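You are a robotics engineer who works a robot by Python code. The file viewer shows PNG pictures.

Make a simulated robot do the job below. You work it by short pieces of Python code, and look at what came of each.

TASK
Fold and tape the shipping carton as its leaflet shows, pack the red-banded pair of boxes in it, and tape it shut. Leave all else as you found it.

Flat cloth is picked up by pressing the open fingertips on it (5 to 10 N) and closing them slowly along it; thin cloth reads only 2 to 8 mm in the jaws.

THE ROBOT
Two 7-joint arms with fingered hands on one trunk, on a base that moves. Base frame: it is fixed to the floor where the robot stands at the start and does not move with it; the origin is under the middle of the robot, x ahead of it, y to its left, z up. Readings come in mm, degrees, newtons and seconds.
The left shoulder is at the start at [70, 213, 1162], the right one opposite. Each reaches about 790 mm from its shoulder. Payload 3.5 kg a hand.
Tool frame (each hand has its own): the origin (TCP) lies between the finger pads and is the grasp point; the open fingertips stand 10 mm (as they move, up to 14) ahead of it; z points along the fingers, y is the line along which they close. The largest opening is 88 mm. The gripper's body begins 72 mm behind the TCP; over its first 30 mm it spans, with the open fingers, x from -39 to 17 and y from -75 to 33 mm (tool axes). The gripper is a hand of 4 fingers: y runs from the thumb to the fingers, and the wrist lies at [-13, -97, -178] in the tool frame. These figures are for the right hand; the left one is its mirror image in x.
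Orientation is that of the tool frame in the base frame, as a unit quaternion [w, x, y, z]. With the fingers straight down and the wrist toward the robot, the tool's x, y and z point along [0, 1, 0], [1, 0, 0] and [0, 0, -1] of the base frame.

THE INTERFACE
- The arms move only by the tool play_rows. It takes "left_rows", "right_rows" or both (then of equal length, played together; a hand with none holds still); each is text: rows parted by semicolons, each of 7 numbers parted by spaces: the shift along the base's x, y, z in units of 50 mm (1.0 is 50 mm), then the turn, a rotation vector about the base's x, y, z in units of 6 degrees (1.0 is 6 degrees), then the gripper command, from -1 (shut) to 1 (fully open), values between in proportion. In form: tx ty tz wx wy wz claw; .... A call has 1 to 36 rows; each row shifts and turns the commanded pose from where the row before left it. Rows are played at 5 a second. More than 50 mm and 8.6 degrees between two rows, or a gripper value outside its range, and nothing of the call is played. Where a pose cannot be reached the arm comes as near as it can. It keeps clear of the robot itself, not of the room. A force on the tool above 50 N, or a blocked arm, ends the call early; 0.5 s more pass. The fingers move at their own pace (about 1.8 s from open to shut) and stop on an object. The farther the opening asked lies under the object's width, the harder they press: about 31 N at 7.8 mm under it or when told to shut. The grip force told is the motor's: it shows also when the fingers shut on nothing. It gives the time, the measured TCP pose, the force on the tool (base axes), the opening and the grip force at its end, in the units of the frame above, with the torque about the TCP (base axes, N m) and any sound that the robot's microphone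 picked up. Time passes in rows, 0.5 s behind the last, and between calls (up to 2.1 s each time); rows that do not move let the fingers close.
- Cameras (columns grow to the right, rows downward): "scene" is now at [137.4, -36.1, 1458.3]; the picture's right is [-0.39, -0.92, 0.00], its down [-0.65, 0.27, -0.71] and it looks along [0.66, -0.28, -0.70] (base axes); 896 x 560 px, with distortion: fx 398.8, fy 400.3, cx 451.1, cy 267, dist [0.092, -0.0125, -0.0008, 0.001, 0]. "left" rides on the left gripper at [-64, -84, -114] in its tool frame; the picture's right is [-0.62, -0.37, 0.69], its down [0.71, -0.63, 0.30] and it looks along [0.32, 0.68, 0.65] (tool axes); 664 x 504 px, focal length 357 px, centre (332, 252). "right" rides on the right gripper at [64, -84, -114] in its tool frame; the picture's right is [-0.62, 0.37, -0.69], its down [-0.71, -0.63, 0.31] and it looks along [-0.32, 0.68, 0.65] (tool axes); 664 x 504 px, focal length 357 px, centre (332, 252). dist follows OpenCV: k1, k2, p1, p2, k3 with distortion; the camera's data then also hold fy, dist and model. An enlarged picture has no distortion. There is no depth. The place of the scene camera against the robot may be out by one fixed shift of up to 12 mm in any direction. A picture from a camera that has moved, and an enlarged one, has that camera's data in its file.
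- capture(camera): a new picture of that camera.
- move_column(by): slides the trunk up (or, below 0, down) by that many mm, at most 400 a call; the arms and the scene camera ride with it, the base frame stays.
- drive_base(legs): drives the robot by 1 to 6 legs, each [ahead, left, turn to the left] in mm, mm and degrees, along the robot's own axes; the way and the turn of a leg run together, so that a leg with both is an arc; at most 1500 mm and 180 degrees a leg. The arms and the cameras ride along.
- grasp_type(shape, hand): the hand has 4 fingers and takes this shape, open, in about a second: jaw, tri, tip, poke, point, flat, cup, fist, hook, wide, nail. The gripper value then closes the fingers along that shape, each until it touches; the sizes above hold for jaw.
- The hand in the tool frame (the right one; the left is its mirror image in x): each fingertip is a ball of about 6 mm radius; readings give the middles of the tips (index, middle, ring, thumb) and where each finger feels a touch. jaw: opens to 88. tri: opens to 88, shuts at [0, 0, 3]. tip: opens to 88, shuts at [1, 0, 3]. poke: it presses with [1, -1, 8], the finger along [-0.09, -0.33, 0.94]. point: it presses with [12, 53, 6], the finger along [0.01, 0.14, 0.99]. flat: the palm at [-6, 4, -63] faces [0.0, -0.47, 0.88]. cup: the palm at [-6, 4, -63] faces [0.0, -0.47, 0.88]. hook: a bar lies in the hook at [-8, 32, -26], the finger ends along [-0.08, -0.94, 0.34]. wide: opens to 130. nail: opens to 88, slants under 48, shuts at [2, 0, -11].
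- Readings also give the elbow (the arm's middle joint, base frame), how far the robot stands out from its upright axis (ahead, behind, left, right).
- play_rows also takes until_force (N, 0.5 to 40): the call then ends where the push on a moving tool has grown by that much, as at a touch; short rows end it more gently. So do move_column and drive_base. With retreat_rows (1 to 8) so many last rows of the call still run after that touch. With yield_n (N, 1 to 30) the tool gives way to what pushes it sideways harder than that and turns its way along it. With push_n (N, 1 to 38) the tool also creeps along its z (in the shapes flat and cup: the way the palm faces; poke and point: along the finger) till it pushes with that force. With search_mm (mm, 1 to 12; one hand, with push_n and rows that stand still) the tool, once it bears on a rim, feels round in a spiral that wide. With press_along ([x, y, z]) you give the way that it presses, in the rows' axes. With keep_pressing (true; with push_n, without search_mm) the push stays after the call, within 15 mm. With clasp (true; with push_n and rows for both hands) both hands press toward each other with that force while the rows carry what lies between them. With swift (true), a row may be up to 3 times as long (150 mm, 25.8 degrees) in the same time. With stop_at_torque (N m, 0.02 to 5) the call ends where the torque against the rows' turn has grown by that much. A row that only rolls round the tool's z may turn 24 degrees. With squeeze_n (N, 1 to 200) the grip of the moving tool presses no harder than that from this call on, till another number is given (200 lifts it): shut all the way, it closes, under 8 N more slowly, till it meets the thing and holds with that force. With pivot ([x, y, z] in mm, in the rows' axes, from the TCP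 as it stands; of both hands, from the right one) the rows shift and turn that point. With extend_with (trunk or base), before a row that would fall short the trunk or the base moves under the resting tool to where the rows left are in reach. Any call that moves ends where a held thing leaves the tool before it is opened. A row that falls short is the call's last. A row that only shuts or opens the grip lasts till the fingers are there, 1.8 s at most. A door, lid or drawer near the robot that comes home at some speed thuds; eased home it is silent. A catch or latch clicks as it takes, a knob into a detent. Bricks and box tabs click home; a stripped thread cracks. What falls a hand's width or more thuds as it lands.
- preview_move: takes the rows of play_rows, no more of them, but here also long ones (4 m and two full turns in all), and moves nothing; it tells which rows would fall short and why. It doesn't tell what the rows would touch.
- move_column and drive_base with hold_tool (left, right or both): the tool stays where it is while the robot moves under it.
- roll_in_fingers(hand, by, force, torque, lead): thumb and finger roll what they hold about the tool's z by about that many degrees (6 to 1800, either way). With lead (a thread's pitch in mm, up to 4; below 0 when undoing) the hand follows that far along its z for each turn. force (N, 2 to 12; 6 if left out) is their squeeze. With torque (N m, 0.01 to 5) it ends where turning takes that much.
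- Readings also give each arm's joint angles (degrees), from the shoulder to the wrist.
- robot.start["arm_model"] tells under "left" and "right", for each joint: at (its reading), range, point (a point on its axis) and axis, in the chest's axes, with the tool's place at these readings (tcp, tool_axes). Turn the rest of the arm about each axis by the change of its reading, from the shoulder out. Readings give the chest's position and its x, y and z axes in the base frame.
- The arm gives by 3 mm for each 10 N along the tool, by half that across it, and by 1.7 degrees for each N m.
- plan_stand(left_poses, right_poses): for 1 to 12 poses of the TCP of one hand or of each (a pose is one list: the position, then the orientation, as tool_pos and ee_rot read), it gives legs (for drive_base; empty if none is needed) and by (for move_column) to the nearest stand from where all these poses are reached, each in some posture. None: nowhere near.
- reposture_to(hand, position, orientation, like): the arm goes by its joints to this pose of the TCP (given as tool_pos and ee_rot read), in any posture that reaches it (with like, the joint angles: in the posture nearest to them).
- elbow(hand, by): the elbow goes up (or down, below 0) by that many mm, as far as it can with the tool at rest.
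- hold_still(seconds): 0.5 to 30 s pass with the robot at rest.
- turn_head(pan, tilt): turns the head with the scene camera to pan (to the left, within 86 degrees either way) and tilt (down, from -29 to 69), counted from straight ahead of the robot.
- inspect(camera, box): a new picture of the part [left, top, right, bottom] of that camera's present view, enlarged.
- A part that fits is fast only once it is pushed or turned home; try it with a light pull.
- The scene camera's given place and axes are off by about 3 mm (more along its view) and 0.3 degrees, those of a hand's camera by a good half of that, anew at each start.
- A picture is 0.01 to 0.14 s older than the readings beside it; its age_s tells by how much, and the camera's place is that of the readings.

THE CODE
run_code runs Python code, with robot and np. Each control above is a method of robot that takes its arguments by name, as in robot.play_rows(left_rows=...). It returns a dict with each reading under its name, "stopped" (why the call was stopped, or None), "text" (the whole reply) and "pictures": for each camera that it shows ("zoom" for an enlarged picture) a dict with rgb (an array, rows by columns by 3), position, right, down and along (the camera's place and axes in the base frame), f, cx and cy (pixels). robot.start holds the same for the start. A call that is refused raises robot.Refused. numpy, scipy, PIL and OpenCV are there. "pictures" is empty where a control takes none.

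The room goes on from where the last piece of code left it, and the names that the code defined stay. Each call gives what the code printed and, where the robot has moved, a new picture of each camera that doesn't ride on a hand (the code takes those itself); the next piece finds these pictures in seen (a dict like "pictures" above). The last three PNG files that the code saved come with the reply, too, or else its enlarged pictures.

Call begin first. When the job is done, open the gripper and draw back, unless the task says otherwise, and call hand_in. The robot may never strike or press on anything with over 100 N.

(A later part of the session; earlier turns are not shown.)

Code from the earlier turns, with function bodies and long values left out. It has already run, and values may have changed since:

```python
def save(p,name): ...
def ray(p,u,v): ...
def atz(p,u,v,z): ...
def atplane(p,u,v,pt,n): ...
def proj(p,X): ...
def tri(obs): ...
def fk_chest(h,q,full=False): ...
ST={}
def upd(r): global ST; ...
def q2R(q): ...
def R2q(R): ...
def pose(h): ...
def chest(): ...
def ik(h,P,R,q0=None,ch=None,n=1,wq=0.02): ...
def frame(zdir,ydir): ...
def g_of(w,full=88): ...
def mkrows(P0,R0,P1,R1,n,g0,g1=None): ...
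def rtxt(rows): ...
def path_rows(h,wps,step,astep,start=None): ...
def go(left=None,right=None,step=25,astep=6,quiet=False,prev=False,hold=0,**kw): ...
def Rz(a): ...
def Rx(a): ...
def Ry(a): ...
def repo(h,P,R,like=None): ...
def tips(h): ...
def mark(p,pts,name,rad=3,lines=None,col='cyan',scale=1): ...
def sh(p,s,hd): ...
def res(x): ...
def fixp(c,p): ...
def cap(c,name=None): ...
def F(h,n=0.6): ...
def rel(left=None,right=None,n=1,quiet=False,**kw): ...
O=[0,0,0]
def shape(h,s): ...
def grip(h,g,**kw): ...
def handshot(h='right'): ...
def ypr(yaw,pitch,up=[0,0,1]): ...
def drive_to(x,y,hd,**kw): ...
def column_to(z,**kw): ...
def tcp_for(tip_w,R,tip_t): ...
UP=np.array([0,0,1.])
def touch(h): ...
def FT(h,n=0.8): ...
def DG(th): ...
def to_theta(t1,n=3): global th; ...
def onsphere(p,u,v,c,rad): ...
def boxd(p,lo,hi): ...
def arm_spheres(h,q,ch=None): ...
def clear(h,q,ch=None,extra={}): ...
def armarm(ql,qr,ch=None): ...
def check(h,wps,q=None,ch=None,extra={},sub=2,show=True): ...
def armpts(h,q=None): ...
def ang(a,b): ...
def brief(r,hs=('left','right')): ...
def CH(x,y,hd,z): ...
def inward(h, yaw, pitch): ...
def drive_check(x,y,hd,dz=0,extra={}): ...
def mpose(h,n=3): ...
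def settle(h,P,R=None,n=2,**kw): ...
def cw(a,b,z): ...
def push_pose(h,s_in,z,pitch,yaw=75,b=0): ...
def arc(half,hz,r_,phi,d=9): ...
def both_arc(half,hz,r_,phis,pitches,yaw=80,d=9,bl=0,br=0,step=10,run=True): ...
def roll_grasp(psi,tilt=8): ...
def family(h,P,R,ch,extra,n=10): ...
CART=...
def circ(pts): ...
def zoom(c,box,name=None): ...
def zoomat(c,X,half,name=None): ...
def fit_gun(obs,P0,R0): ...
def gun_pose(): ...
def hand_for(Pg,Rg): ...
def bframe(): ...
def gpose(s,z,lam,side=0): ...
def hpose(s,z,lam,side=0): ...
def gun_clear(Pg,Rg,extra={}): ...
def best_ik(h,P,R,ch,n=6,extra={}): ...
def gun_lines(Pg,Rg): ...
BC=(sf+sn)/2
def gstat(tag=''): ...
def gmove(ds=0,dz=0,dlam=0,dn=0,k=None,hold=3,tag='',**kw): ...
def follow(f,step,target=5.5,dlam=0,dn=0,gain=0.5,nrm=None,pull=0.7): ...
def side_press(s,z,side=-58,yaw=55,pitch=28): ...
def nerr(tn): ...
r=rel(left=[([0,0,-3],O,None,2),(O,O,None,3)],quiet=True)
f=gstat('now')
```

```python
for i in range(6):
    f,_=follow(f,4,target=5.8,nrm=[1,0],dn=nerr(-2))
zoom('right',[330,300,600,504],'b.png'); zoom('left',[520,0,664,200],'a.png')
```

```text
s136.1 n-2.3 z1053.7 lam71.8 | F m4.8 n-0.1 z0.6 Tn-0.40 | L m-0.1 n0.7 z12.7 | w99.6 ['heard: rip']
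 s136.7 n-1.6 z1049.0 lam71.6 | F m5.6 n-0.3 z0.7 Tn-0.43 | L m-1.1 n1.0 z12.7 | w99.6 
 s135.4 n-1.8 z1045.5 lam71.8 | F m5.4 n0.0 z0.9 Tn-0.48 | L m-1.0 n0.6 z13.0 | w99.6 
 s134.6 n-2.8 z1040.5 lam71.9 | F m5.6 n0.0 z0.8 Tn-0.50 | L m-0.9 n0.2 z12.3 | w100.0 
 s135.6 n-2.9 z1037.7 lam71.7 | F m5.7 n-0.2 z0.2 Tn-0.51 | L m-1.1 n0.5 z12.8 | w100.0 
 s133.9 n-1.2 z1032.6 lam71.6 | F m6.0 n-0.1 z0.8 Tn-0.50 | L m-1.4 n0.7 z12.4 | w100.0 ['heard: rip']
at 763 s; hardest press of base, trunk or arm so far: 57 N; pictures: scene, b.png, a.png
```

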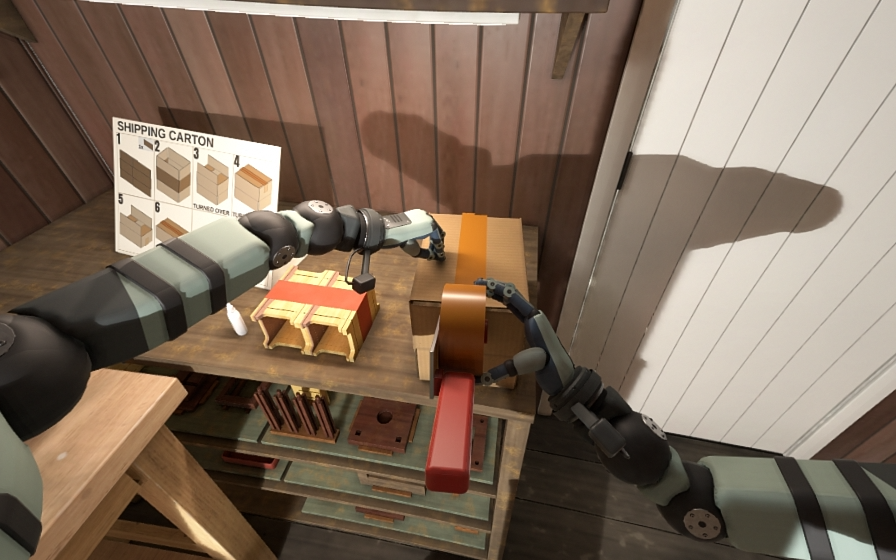

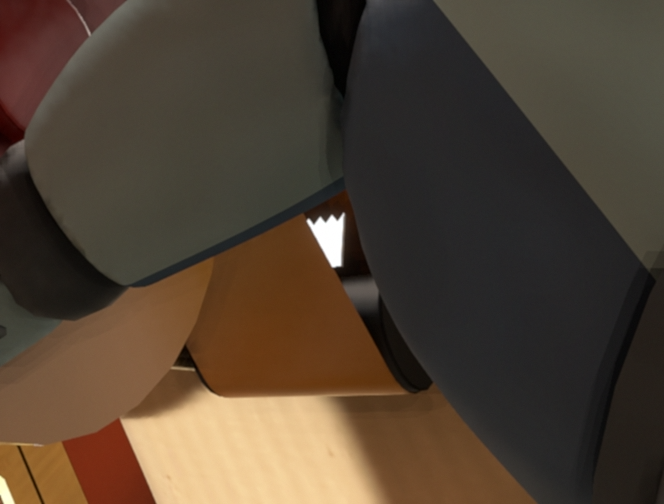

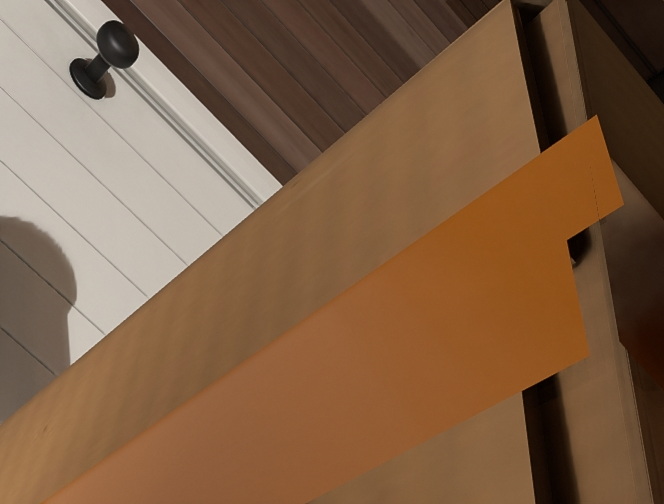

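```python
for i in range(7):
    f,_=follow(f,4,target=5.6,nrm=[1,0],dn=nerr(-2))
    if gun_pose()[0][2]<1004: break
zoom('right',[330,300,600,504],'b.png'); zoom('scene',[400,200,560,400],'c.png')
```

```text
s134.2 n-1.7 z1029.8 lam71.9 | F m5.0 n-0.2 z0.7 Tn-0.41 | L m-1.3 n0.3 z12.8 | w100.0 
 s135.4 n-1.6 z1024.5 lam71.8 | F m5.5 n-0.0 z0.6 Tn-0.41 | L m-1.5 n0.4 z12.8 | w100.1 
 s135.1 n-3.9 z1021.6 lam71.6 | F m5.8 n0.1 z0.9 Tn-0.48 | L m-1.4 n0.5 z12.5 | w100.2 
 s136.6 n-2.6 z1018.7 lam72.0 | F m5.0 n-0.3 z0.8 Tn-0.40 | L m-1.1 n0.4 z12.8 | w100.2 
 s135.4 n-0.5 z1012.3 lam71.8 | F m4.9 n-0.1 z0.4 Tn-0.44 | L m-1.4 n0.4 z12.6 | w100.2 
 s134.6 n-2.1 z1009.1 lam71.8 | F m5.7 n-0.3 z0.5 Tn-0.43 | L m-1.3 n0.4 z12.6 | w100.2 
 s134.3 n-1.5 z1005.0 lam71.9 | F m5.2 n-0.5 z0.1 Tn-0.45 | L m-1.2 n0.4 z12.6 | w100.2
at 770 s; hardest press of base, trunk or arm so far: 57 N; pictures: scene, b.png, c.png
```

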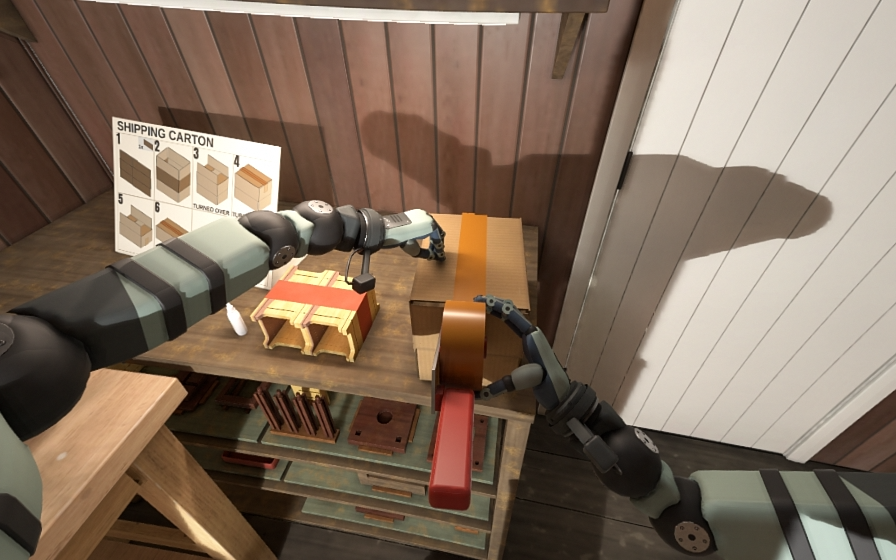

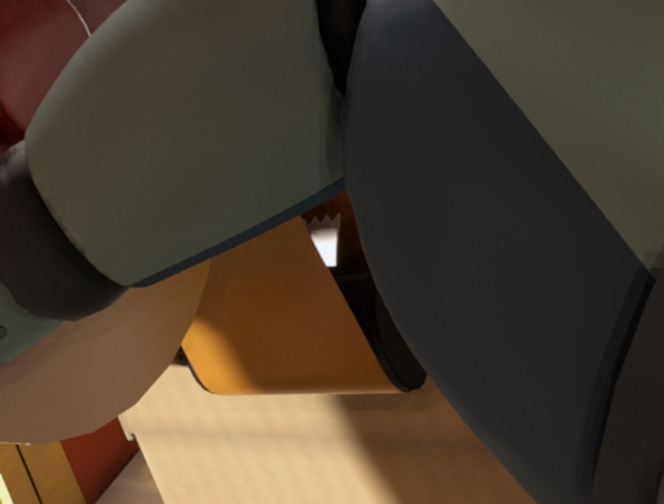

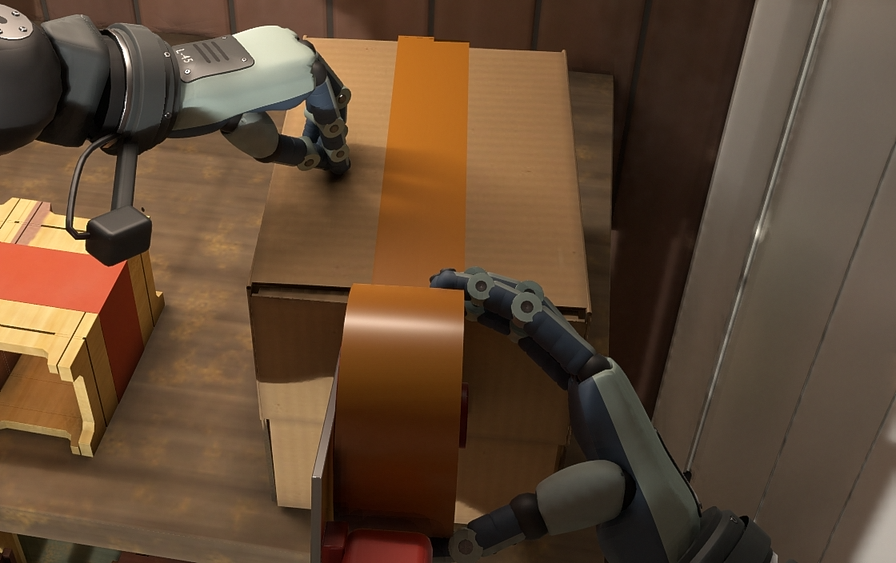

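```python
P,R=pose('right'); T=np.array(tips('right')); print(T)
Tl=(T-P)@R if np.abs(T).max()>300 else T
m,n=bframe()
for lam in (60,50,40,35,30):
    Ph,Rh=hpose(135,1004,lam,-2); X=Tl@Rh.T+Ph
    print(lam,[(round((x-BC)@m),round(x[2])) for x in X])
for i in range(6):
    f,_=follow(f,0.3,target=5.5,nrm=[1,0],dn=nerr(-2),dlam=-3.5)
zoom('right',[330,300,600,504],'b.png'); zoom('left',[520,0,664,200],'a.png')
```

```text
[[ 704.2  -55.1 1135.7]
 [ 708.2  -63.4 1124.2]
 [ 707.5  -68.8 1111.2]
 [ 704.8   40.1 1078.6]]
60 [(141, 1139), (135, 1126), (132, 1112), (246, 1102)]
50 [(118, 1138), (114, 1124), (114, 1110), (227, 1120)]
40 [(95, 1133), (93, 1118), (96, 1105), (205, 1134)]
35 [(84, 1129), (84, 1114), (87, 1101), (194, 1140)]
30 [(73, 1124), (74, 1110), (79, 1096), (182, 1145)]
 s133.6 n-1.9 z1005.1 lam68.5 | F m5.0 n-0.1 z0.2 Tn-0.48 | L m-1.4 n0.2 z12.8 | w100.2 
 s135.8 n-2.2 z1003.8 lam65.0 | F m4.0 n-0.3 z0.3 Tn-0.40 | L m-1.4 n0.7 z12.8 | w100.2 
 s133.8 n-2.3 z1004.2 lam61.1 | F m5.9 n-0.3 z0.7 Tn-0.57 | L m-1.9 n0.4 z12.5 | w100.2 
 s135.0 n-1.7 z1002.9 lam58.0 | F m4.5 n-0.2 z0.3 Tn-0.46 | L m-1.2 n0.6 z12.7 | w100.2 
 s135.0 n-2.0 z1001.4 lam54.2 | F m4.9 n-0.4 z-0.1 Tn-0.50 | L m-1.6 n0.2 z12.8 | w100.3 
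 s133.7 n-0.8 z1004.6 lam50.8 | F m5.3 n-0.6 z0.5 Tn-0.59 | L m-1.6 n0.3 z12.9 | w100.3
at 777 s; hardest press of base, trunk or arm so far: 57 N; pictures: scene, b.png, a.png
```

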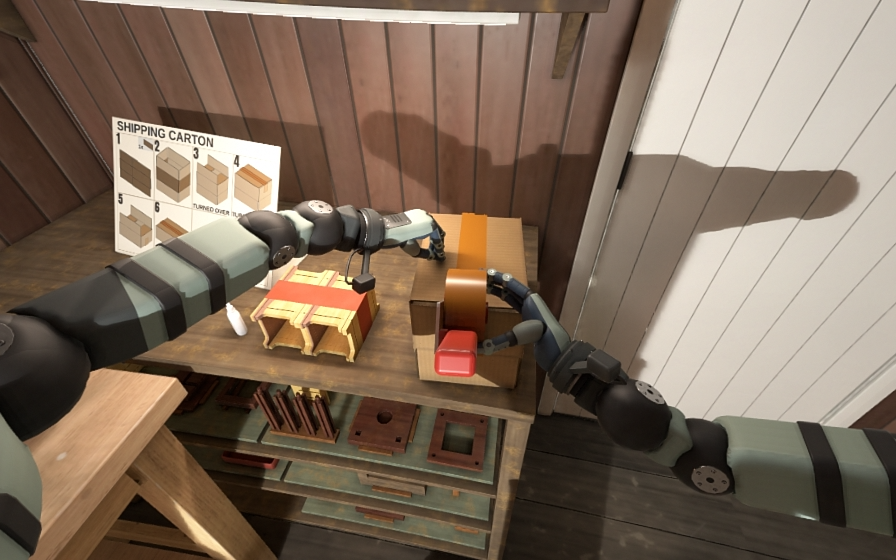

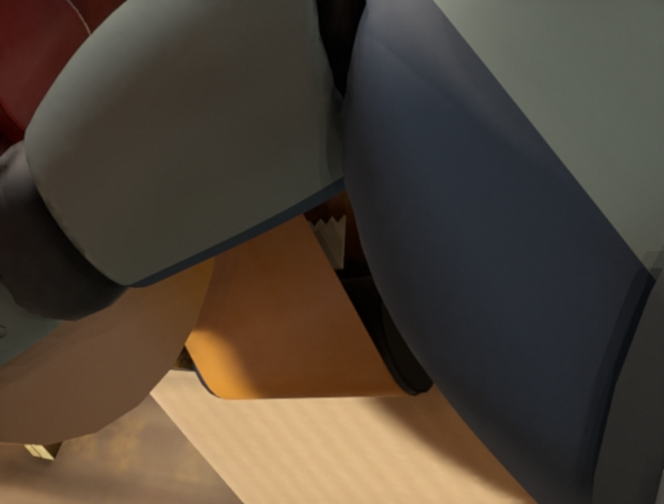

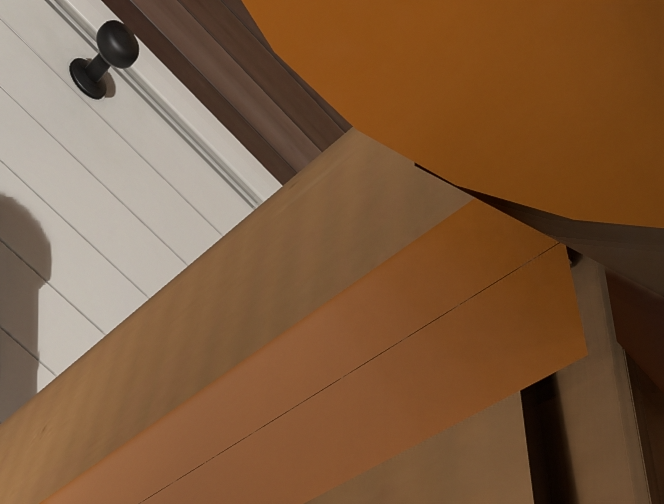

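```python
def snd(): return [l for l in ST['text'].split('\n') if 'sound' in l or 'heard' in l]
for i in range(6):
    f,_=follow(f,0.0,target=5.5,nrm=[1,0],dn=nerr(-2),dlam=-2.2)
    if snd(): break
zoom('right',[330,300,600,504],'b.png'); zoom('left',[520,0,664,200],'a.png')
```

```text
s133.7 n-3.3 z1003.6 lam48.2 | F m5.0 n-0.4 z0.2 Tn-0.57 | L m-1.1 n0.7 z12.8 | w100.3 
 s134.9 n-2.9 z1002.0 lam46.1 | F m4.8 n-0.0 z-0.1 Tn-0.54 | L m-1.3 n0.3 z12.7 | w100.3 
 s134.0 n-2.6 z1003.3 lam44.5 | F m7.4 n0.1 z1.9 Tn-0.33 | L m-4.0 n0.2 z12.0 | w100.3 
 s135.4 n-1.3 z1004.3 lam42.2 | F m8.2 n0.6 z2.3 Tn-0.37 | L m-3.5 n-0.3 z12.3 | w100.3 
 s137.8 n-1.7 z1004.8 lam40.0 | F m10.5 n1.2 z4.8 Tn-0.39 | L m-4.8 n-0.6 z11.7 | w100.2 
 s138.8 n-2.6 z1005.4 lam37.9 | F m9.8 n2.1 z4.9 Tn-0.43 | L m-3.9 n-0.8 z11.9 | w99.9
at 784 s; hardest press of base, trunk or arm so far: 57 N; pictures: scene, b.png, a.png
```

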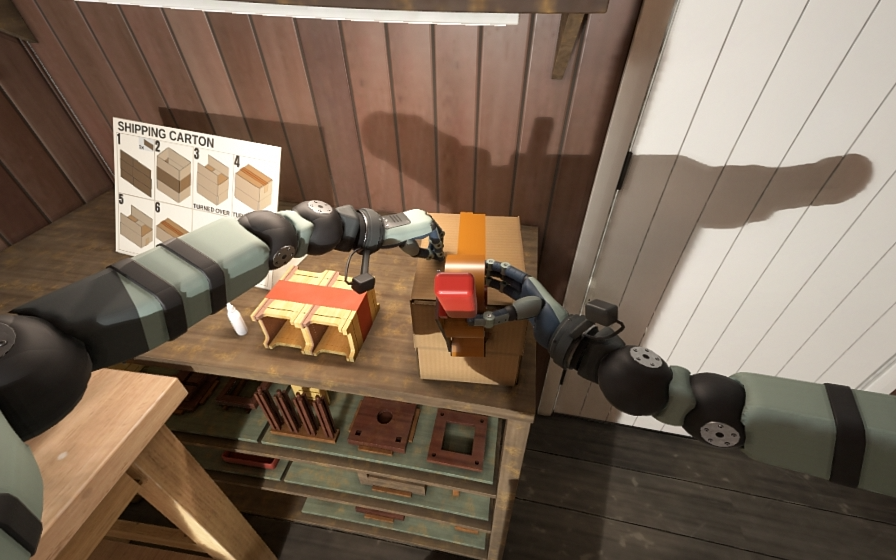

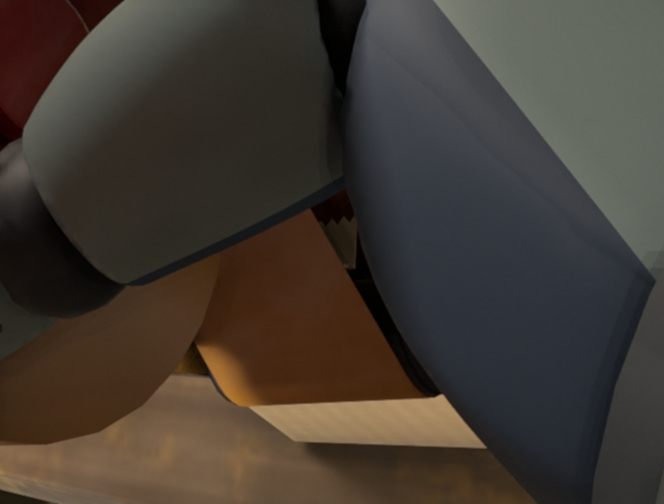

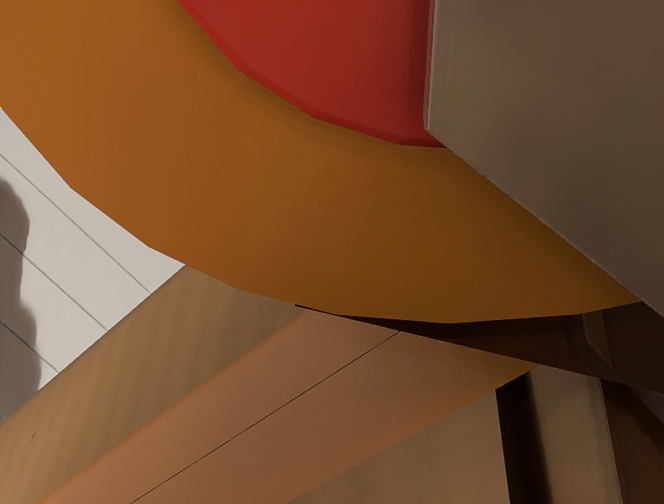

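```python
zoom('scene',[420,280,520,380],'a.png'); cap('left','b.png'); zoom('right',[420,350,520,450],'c.png')
```

```text
at 784 s; hardest press of base, trunk or arm so far: 57 N; pictures: a.png, b.png, c.png
```

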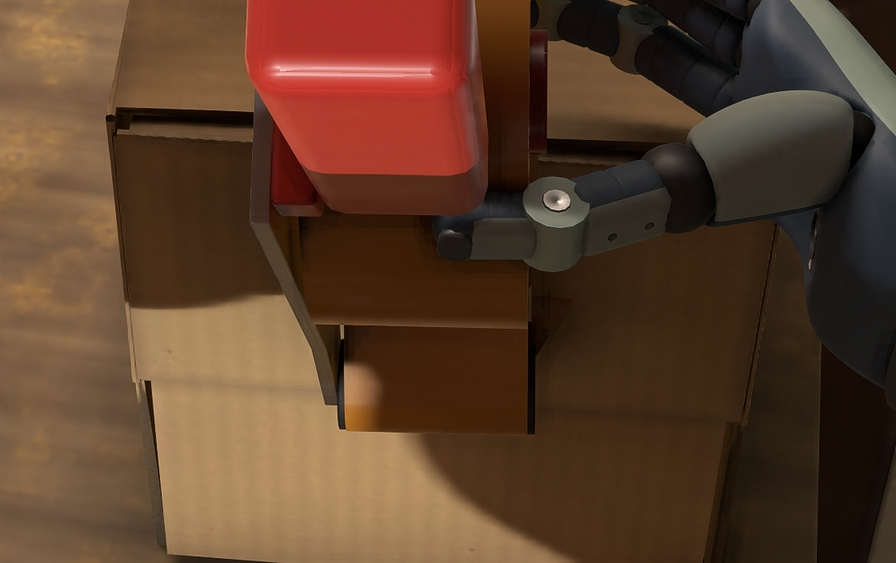

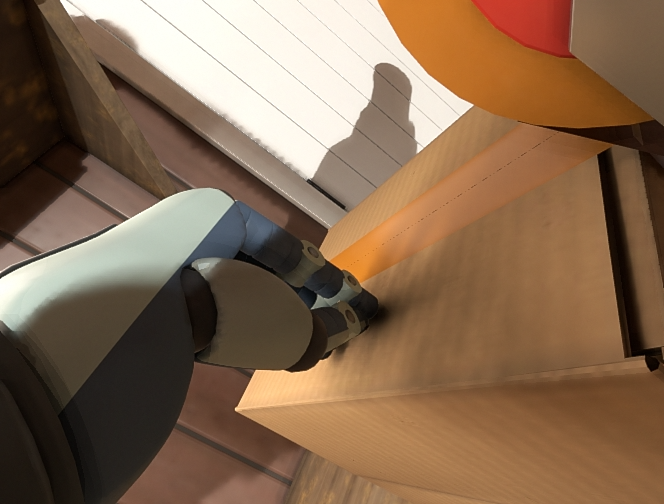

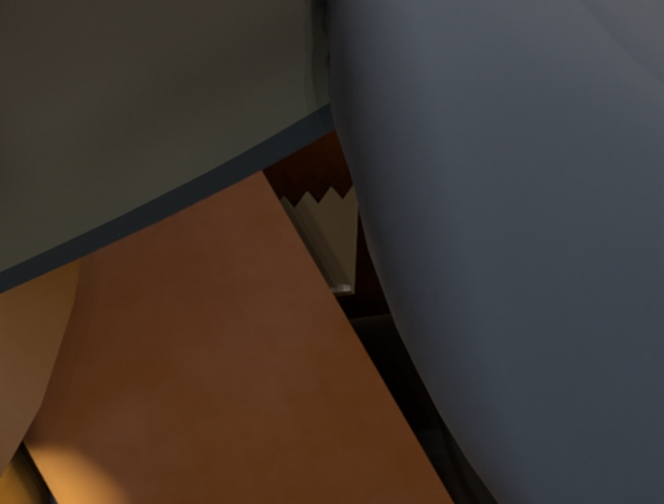

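```python
z=zoom('left',[540,70,664,190],'a.png')
im=z['rgb'].astype(float); im=np.clip((im/255)**0.55*255,0,255).astype('uint8')
from PIL import Image
Image.fromarray(im).save('b.png')
print(gun_pose()); print({k:z[k] for k in ('position','right','down','along','f','cx','cy')})
zL=z; gpL=gun_pose()
```

```text
(array([ 724.1,  -83. , 1005.4]), array([[ 0.1, -0. , -1. ],
       [-0.8,  0.6, -0.1],
       [ 0.6,  0.8,  0. ]]))
{'position': array([ 846.5,  -69.6, 1140.7]), 'right': array([-0.4,  0.5, -0.8]), 'down': array([ 0.8, -0.3, -0.6]), 'along': array([-0.5, -0.8, -0.2]), 'f': 1498.9, 'cx': -730.4, 'cy': 764.4}
at 784 s; hardest press of base, trunk or arm so far: 57 N; pictures: a.png, b.png
```

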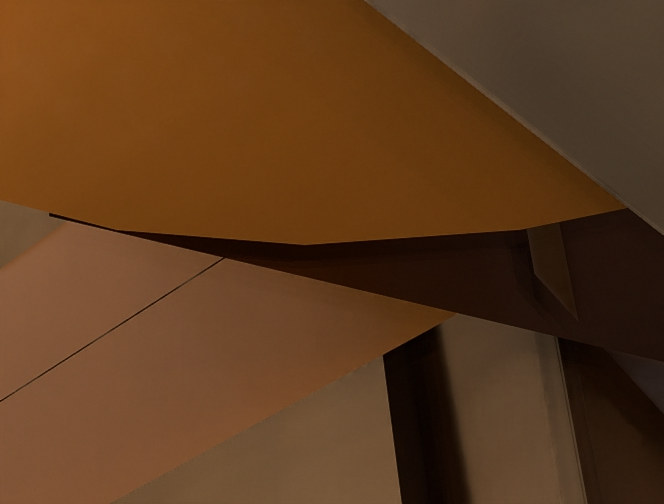

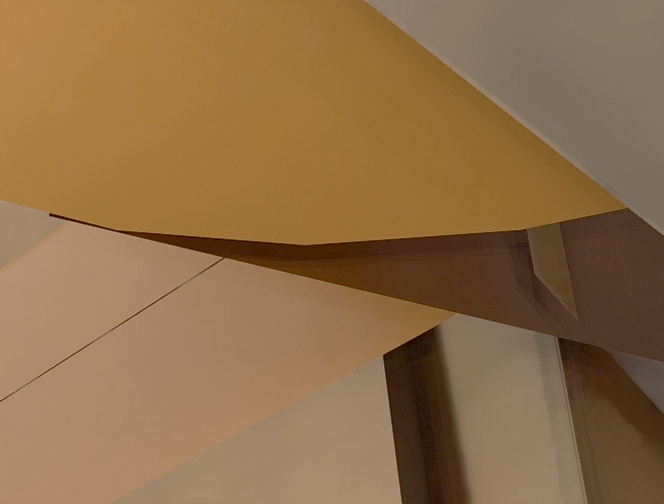

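```python
Pg,Rg=gpL
for nn in (-26,0,26):
    for uv in [(50,214),(400,297),(664,360),(577,318),(535,275)]:
        X=atplane(zL,*uv,Pg+Rg[:,2]*nn,Rg[:,2]); print(nn,uv,np.round((X-Pg)@Rg),'s,z',round((X-BC)@m),round(X[2]))
for i in range(4):
    f=gmove(dlam=2.3,ds=-0.7)
zoom('left',[540,70,664,190],'a.png')
```

```text
-26 (50, 214) [ 84.  53. -26.] s,z 105 1099
-26 (400, 297) [ 65.  45. -26.] s,z 115 1081
-26 (664, 360) [ 52.  40. -26.] s,z 122 1068
-26 (577, 318) [ 57.  43. -26.] s,z 121 1074
-26 (535, 275) [ 59.  46. -26.] s,z 121 1078
0 (50, 214) [85. 38. -0.] s,z 95 1088
0 (400, 297) [61. 28.  0.] s,z 107 1065
0 (664, 360) [44. 21. -0.] s,z 117 1049
0 (577, 318) [50. 25.  0.] s,z 114 1056
0 (535, 275) [53. 29. -0.] s,z 114 1061
26 (50, 214) [87. 22. 26.] s,z 84 1077
26 (400, 297) [57. 10. 26.] s,z 100 1049
26 (664, 360) [37.  2. 26.] s,z 111 1030
26 (577, 318) [44.  7. 26.] s,z 108 1038
26 (535, 275) [48. 12. 26.] s,z 108 1044
 s137.5 n-2.2 z1005.5 lam40.0 | F m8.2 n1.0 z3.0 Tn-0.41 | L m-3.4 n-0.6 z11.5 | w100.3 
 s135.5 n-1.3 z1004.0 lam42.7 | F m5.6 n0.5 z1.9 Tn-0.22 | L m-2.7 n-0.3 z12.5 | w100.3 
 s133.2 n-2.0 z1003.2 lam45.1 | F m3.0 n0.3 z0.9 Tn-0.11 | L m-1.8 n-0.6 z12.4 | w99.9 
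 s131.4 n-1.5 z1003.3 lam47.2 | F m2.3 n0.3 z0.0 Tn-0.23 | L m-1.6 n-0.5 z12.5 | w99.9
at 789 s; hardest press of base, trunk or arm so far: 57 N; pictures: scene, a.png
```

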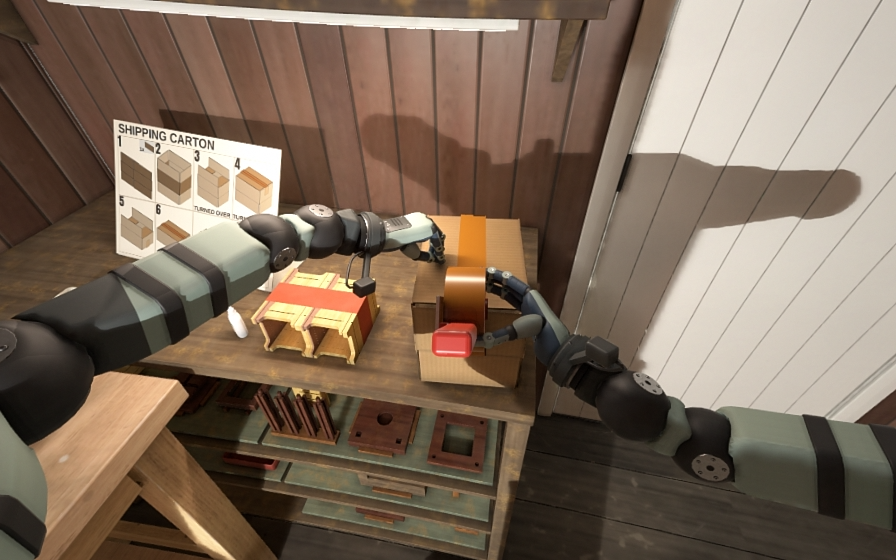

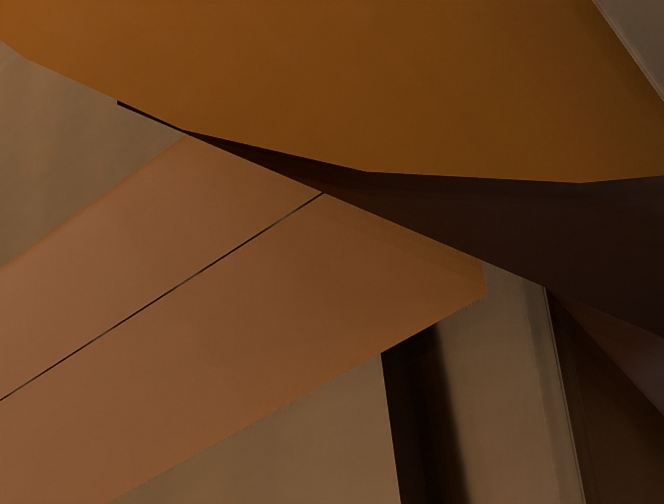

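```python
f=gmove(ds=2,dlam=1)
print(CART)
for (s,yaw,pitch) in [(85,75,28),(80,70,28),(85,80,25),(90,65,30)]:
    P,R=side_press(s,1080,-60,yaw,pitch)
    cam=P+R@np.array([-64,-84,-114]); al=R@np.array([0.32,0.68,0.65]); ri=R@np.array([-0.62,-0.37,0.69]); dn=R@np.array([0.71,-0.63,0.30])
    X=BC+m*125+n*(-25)+UP*1025; d=X-cam
    print(s,yaw,'cam s,n,z',round((cam-BC)@m),round((cam-BC)@n),round(cam[2]),'px',np.round([332+357*(d@ri)/(d@al),252+357*(d@dn)/(d@al)]))
    qs=check('left',[side_press(15,1105),side_press(s,1105,-60,yaw,pitch),(P,R)])
```

```text
s131.3 n-2.2 z1002.4 lam48.3 | F m1.0 n-0.2 z-0.2 Tn-0.20 | L m-1.5 n-0.5 z12.5 | w99.9 
{'carton': ([636, -345, 880], [828, -98, 1076]), 'ridge': ([685, -345, 880], [778, -98, 1108]), 'pair': ([920, -262, 880], [1112, -112, 976])}
85 75 cam s,n,z 184 -167 1144 px [495. 288.]
l [ 786. -199. 1108.] err 0 q [103  21  74  62  15 -29 -85] el [1018  174 1252] (170, 'wr', 'light')
l [ 785. -129. 1108.] err 0 q [104  26  72  68  14 -47 -93] el [1042  191 1257] (175, 'wr', 'light')
l [ 785. -129. 1083.] err 0 q [102  26  71  68  12 -45 -94] el [1043  189 1244] (190, 'wr', 'light')
80 70 cam s,n,z 188 -158 1144 px [511. 285.]
l [ 786. -199. 1108.] err 0 q [103  21  74  62  15 -29 -85] el [1018  174 1252] (170, 'wr', 'light')
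l [ 785. -134. 1108.] err 0 q [104  28  73  72  14 -40 -91] el [1049  196 1257] (178, 'wr', 'light')
l [ 785. -134. 1083.] err 0 q [102  28  72  72  13 -39 -92] el [1050  193 1245] (195, 'wr', 'light')
85 80 cam s,n,z 174 -172 1151 px [484. 283.]
l [ 786. -199. 1108.] err 0 q [103  21  74  62  15 -29 -85] el [1018  174 1252] (170, 'wr', 'light')
l [ 785. -129. 1108.] err 0 q [106  22  69  61  14 -55 -94] el [1022  180 1264] (163, 'wr', 'light')
l [ 785. -129. 1083.] err 0 q [103  22  68  61  13 -53 -96] el [1024  178 1252] (173, 'wr', 'light')
90 65 cam s,n,z 207 -150 1139 px [502. 300.]
l [ 786. -199. 1108.] err 0 q [103  21  74  62  15 -29 -85] el [1018  174 1252] (170, 'wr', 'light')
l [ 784. -124. 1108.] err 0 q [104  33  74  81  13 -30 -88] el [1069  211 1253] (188, 'wr', 'light')
l [ 784. -124. 1083.] err 0 q [101  33  74  81  12 -29 -90] el [1069  209 1240] (216, 'wr', 'light')
at 790 s; hardest press of base, trunk or arm so far: 57 N; pictures: scene
```

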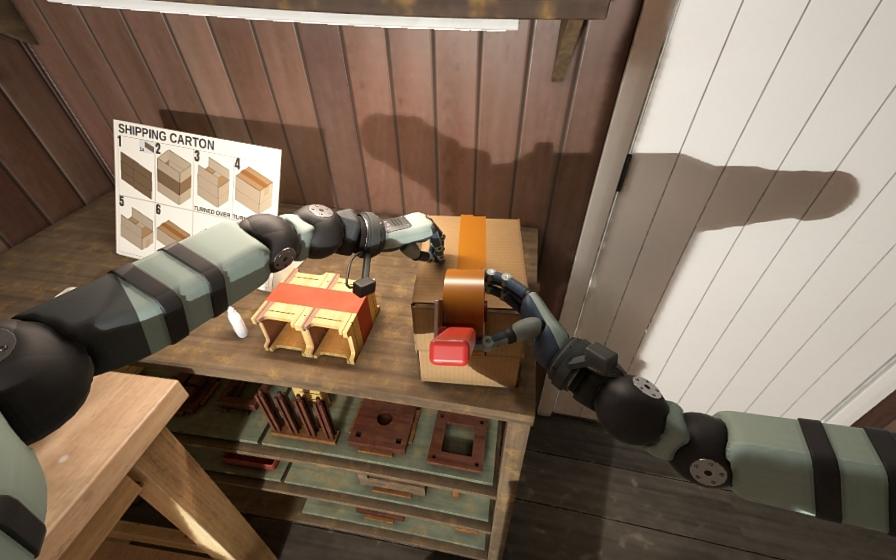

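```python
check('left',[side_press(15,1100),side_press(40,1100,-58,75,28),side_press(40,1080,-58,75,28)])
go(left=[side_press(15,1098),side_press(40,1100,-58,75,28),side_press(40,1090,-58,75,28)],step=12,astep=4,hold=2)
gstat()
p=cap('left','a.png'); X=BC+m*125+n*(-25)+UP*1035
zL=zoomat('left',X,80,'b.png'); gpL=gun_pose()
im=zL['rgb'].astype(float); Image.fromarray(np.clip((im/255)**0.55*255,0,255).astype('uint8')).save('c.png')
```

```text
l [ 786. -199. 1103.] err 0 q [102  21  74  62  15 -29 -85] el [1018  174 1250] (174, 'wr', 'light')
l [ 786. -174. 1103.] err 0 q [101  15  70  46  11 -57 -92] el [ 992  159 1242] (159, 'wr', 'light')
l [ 786. -174. 1083.] err 0 q [ 99  15  69  46  10 -56 -93] el [ 993  158 1232] (168, 'wr', 'light')
L P[ 785.8 -174.7 1082.2] z[-0.43 -0.14 -0.89] y[-0.84 -0.3   0.45] F[ 0.4 -0.7  1.5] T[-0.01, -0.02, 0.01] w0.0 gf11.8 el[ 998  161 1240] q[100  16  69  49  10 -55 -92]
  | left_mean force: [-0.29, 0.12, 1.28]
  | right_touch: [[5.2, 51.9, -7.6], [-8.8, 53.6, -0.1], [-23.3, 51.8, -7.7], [0.3, -50.6, -14.9]]
 s128.6 n-2.0 z1004.0 lam48.9 | F m-0.0 n-0.2 z0.1 Tn0.03 | L m0.1 n0.3 z1.3 | w99.9
at 793 s; hardest press of base, trunk or arm so far: 57 N; pictures: scene, a.png, b.png, c.png
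```

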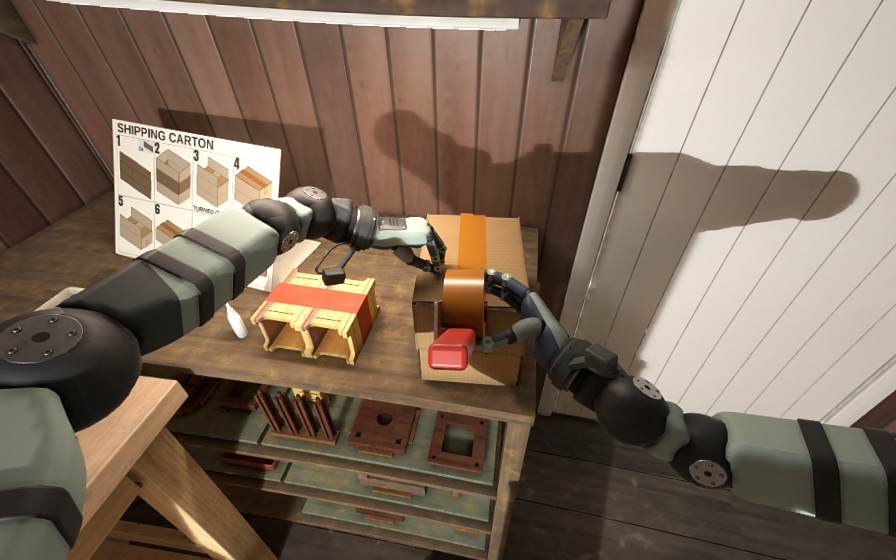

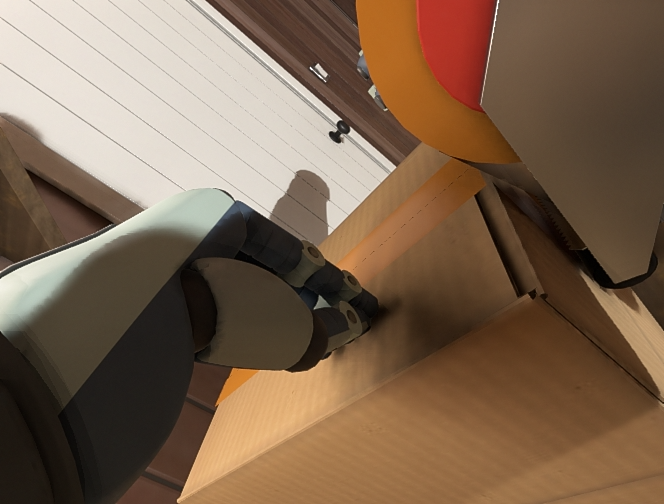

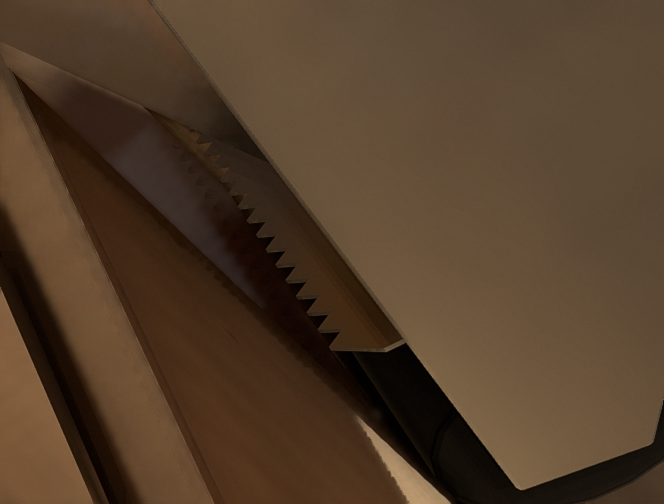

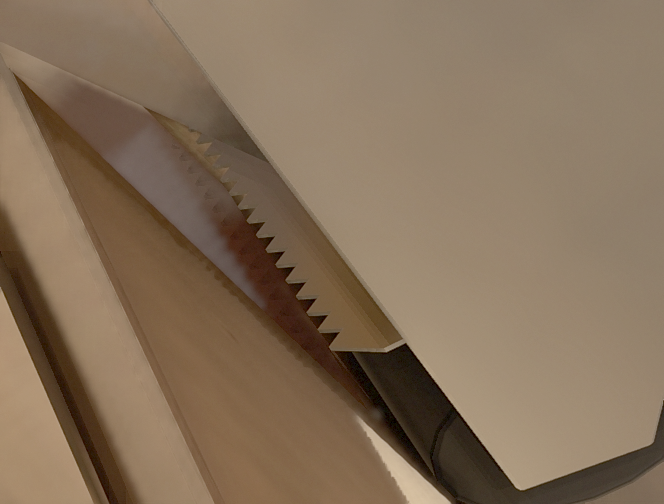

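```python
def lpress(target=13,n=6):
    for i in range(n):
        fl=np.array(ST.get('left_mean force',ST['left_contact_force']))
        if abs(fl[2]-target)<1.2: break
        rel(left=[([0,0,float(np.clip((fl[2]-target)*0.45,-4,3))],O,None,2),(O,O,None,3)],quiet=True)
    gstat('lpress')
lpress()
f=gmove(ds=3,tag='off')
f=gmove(dz=9,tag='up')
for i in range(4):
    f=gmove(dlam=-2)
    if snd(): break
X=BC+m*125+n*(-25)+UP*1045
def bright(p,name,g=0.55): Image.fromarray(np.clip((p['rgb']/255.)**g*255,0,255).astype('uint8')).save(name)
bright(zoomat('left',X,90),'a.png')
```

```text
lpress s129.7 n-1.8 z1003.3 lam48.9 | F m0.2 n-0.1 z0.2 Tn0.03 | L m-0.1 n-0.8 z11.9 | w99.9 
off s132.6 n-1.3 z1003.1 lam48.9 | F m0.1 n-0.1 z-0.0 Tn0.05 | L m-0.2 n-0.3 z11.9 | w99.9 
up s134.2 n-1.5 z1011.4 lam48.9 | F m-0.2 n0.0 z0.1 Tn0.04 | L m-0.2 n-0.8 z12.2 | w99.9 
 s132.5 n-1.4 z1010.9 lam46.9 | F m-0.0 n-0.1 z0.1 Tn0.04 | L m-0.4 n-0.9 z12.0 | w99.9 
 s133.1 n-2.1 z1011.0 lam44.7 | F m-0.3 n0.0 z-0.3 Tn0.09 | L m-0.1 n-0.8 z12.0 | w100.1 
 s132.2 n-1.6 z1012.4 lam42.7 | F m0.1 n0.1 z0.2 Tn0.11 | L m-0.0 n-0.7 z11.9 | w100.1 
 s134.0 n-1.4 z1012.7 lam40.7 | F m0.1 n0.4 z-0.1 Tn0.06 | L m-0.2 n-0.8 z11.8 | w100.1
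at 805 s; hardest press of base, trunk or arm so far: 57 N; pictures: scene, a.png
```

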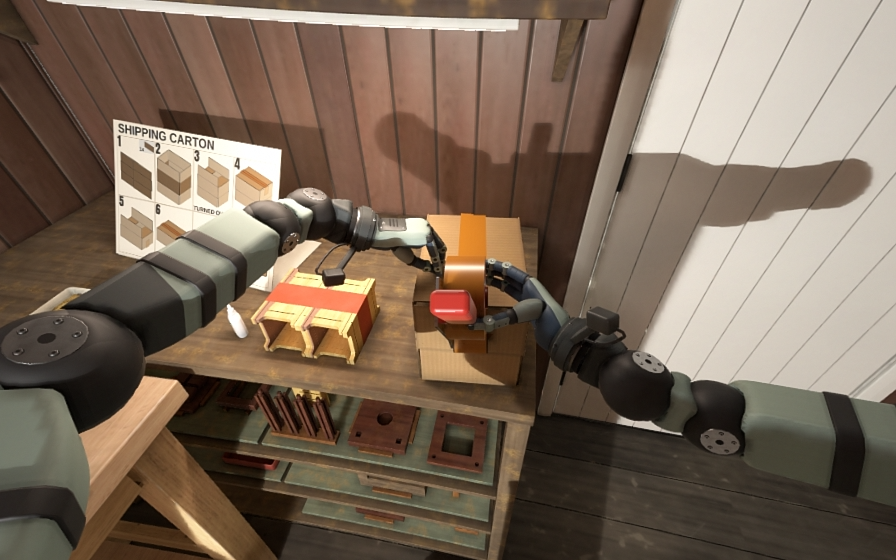

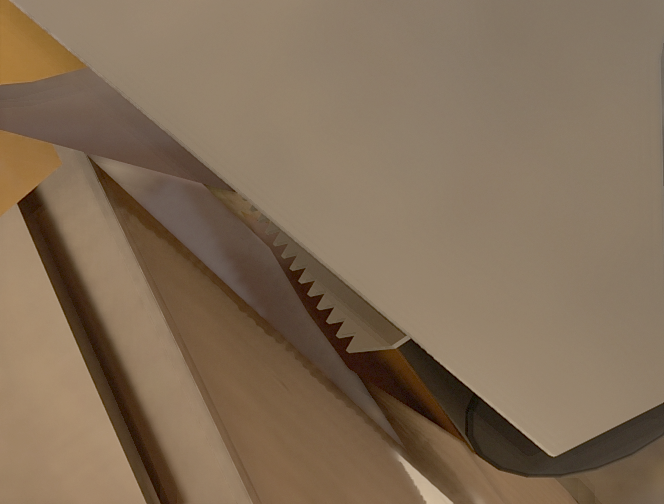

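```python
f=gmove(ds=5); f=gmove(ds=7)
bright(zoomat('left',X,100),'a.png'); zoom('scene',[420,280,520,380],'b.png')
```

```text
s139.2 n-1.0 z1013.4 lam40.7 | F m-0.3 n-0.2 z0.4 Tn0.06 | L m-0.1 n-0.2 z11.8 | w100.1 
 s144.6 n-1.1 z1010.5 lam40.7 | F m-0.1 n0.1 z-0.1 Tn0.10 | L m-0.2 n-0.4 z11.9 | w100.1
at 807 s; hardest press of base, trunk or arm so far: 57 N; pictures: scene, a.png, b.png
```

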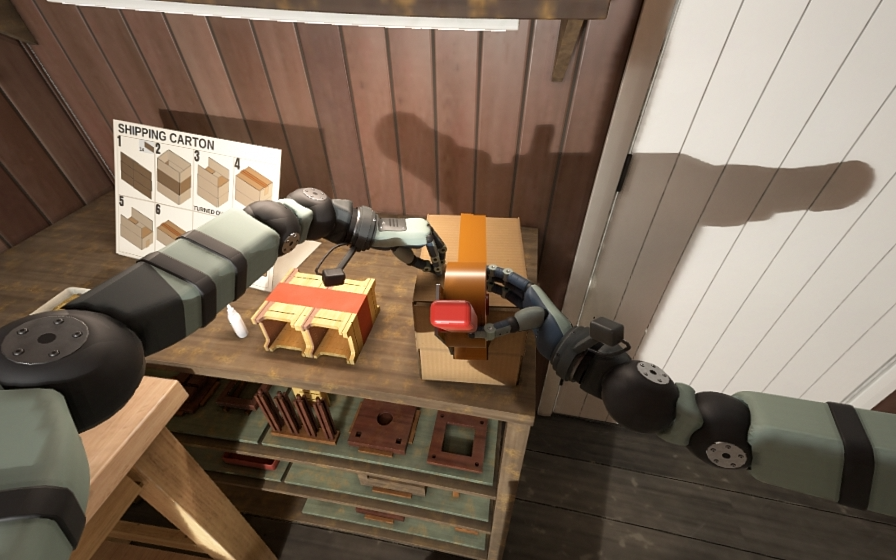

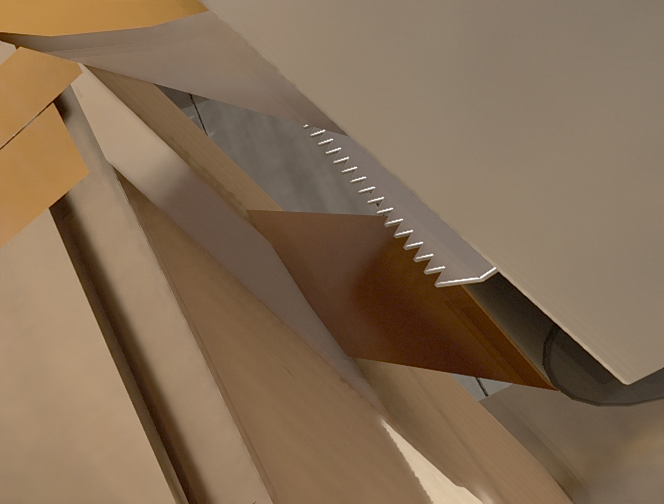

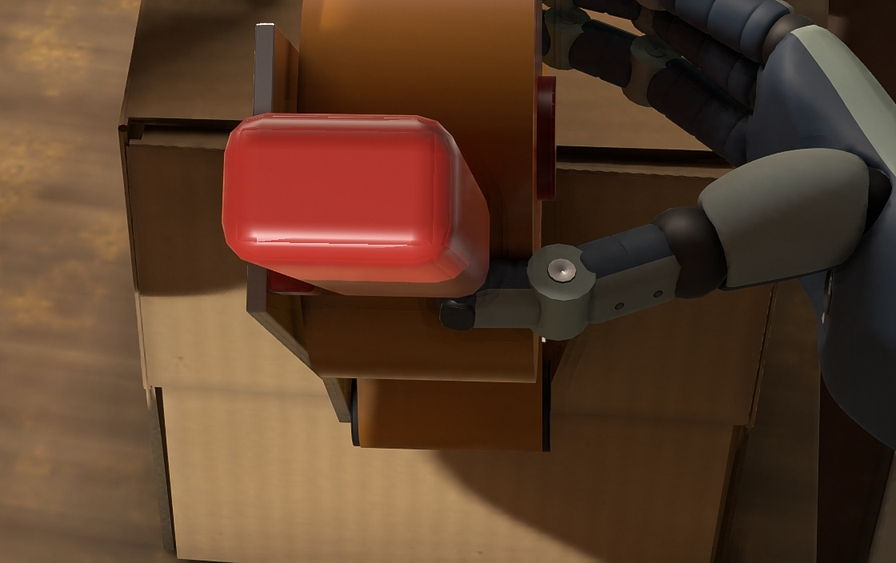

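```python
zL=zoomat('left',X,100); bright(zL,'a.png',0.45); Pg,Rg=gun_pose()
def sz(p,uv,nn): 
    Y=atplane(p,*uv,BC+n*nn,n); return np.round([(Y-BC)@m,Y[2]],1), np.round((Y-Pg)@Rg,1)
for nm,uv,nn in [('anchor near',(355,360),-25),('anchor far',(248,211),23),('anchor mid',(270,245),-1),('tan',(555,388),-25),('blade near',(437,286),-26),('blade far',(304,126),24),('tape end',(383,415),-25),('edge near',(112,163),-25),('edge far',(85,66),23),('wiper tip',(0,35),-26),('wiper root',(345,135),-26),('plate',(625,383),-28)]:
    print(nm,*sz(zL,uv,nn))
print(zL['position'],(zL['position']-BC)@m)
```

```text
anchor near [ 118.  1029.5] [ 32.5  -2.8 -23.9]
anchor far [ 116.4 1026.7] [31.9 -6.2 24.1]
anchor mid [ 117.9 1035.1] [36.2  1.3  0.1]
tan [ 131.6 1008.9] [  8.7  -9.6 -23.9]
blade near [ 130.5 1033.2] [ 25.4   8.1 -24.9]
blade far [ 130.3 1032.4] [25.1  7.2 25.1]
tape end [ 115.5 1019.4] [ 27.8 -12.2 -23.9]
edge near [ 115.5 1073.7] [ 63.1  29.1 -23.9]
edge far [ 115.3 1065. ] [57.7 22.2 24.1]
wiper tip [ 117.6 1095.8] [ 76.   47.1 -24.8]
wiper root [ 134.6 1058.1] [ 38.5  29.7 -24.8]
plate [ 137.4 1007. ] [  3.1  -7.2 -26.9]
[ 885.9  -72.5 1145.3] 138.25100266797472
at 807 s; hardest press of base, trunk or arm so far: 57 N; pictures: a.png
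```

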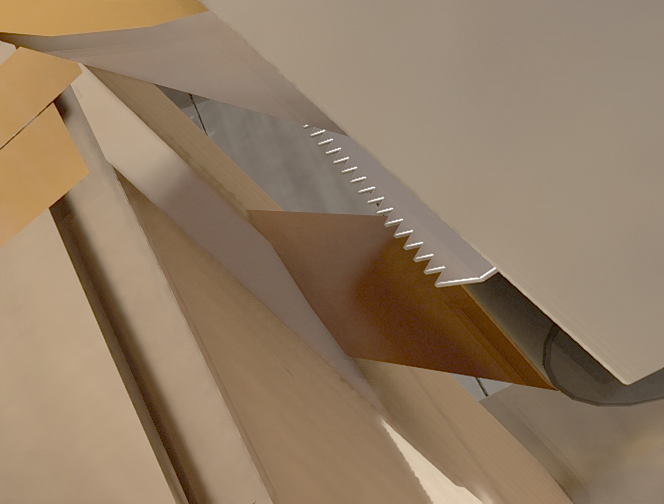

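```python
f=gmove(ds=-10,dz=1.5)
for i in range(8):
    f=gmove(ds=-1.5)
    if snd() or f[0]>5.5: break
bright(zoomat('left',X,100),'a.png',0.5)
```

```text
s135.2 n-1.5 z1014.4 lam40.7 | F m-0.2 n0.3 z0.0 Tn0.06 | L m-0.2 n-0.3 z12.2 | w100.3 
 s133.3 n-0.1 z1014.6 lam40.7 | F m-0.1 n-0.1 z-0.2 Tn0.06 | L m-0.3 n-0.7 z12.1 | w100.2 
 s131.0 n-1.2 z1014.0 lam40.7 | F m-0.1 n-0.0 z-0.2 Tn0.04 | L m-0.4 n0.0 z12.2 | w100.2 
 s130.8 n-1.2 z1014.4 lam40.7 | F m-0.0 n-0.1 z-0.1 Tn0.05 | L m-0.3 n-0.4 z12.1 | w100.2 
 s129.8 n-1.1 z1013.9 lam40.5 | F m0.7 n0.3 z0.2 Tn0.01 | L m-0.5 n-0.5 z11.7 | w100.3 
 s129.7 n-0.2 z1013.5 lam40.5 | F m2.5 n0.9 z1.0 Tn-0.07 | L m-1.0 n-0.5 z11.7 | w100.3 
 s129.2 n-1.2 z1014.4 lam40.3 | F m4.7 n0.7 z2.1 Tn-0.19 | L m-2.1 n-0.9 z10.9 | w99.6 
 s128.9 n0.0 z1014.3 lam39.9 | F m6.6 n1.0 z1.9 Tn-0.37 | L m-2.5 n-0.6 z10.9 | w99.6
at 815 s; hardest press of base, trunk or arm so far: 57 N; pictures: scene, a.png
```

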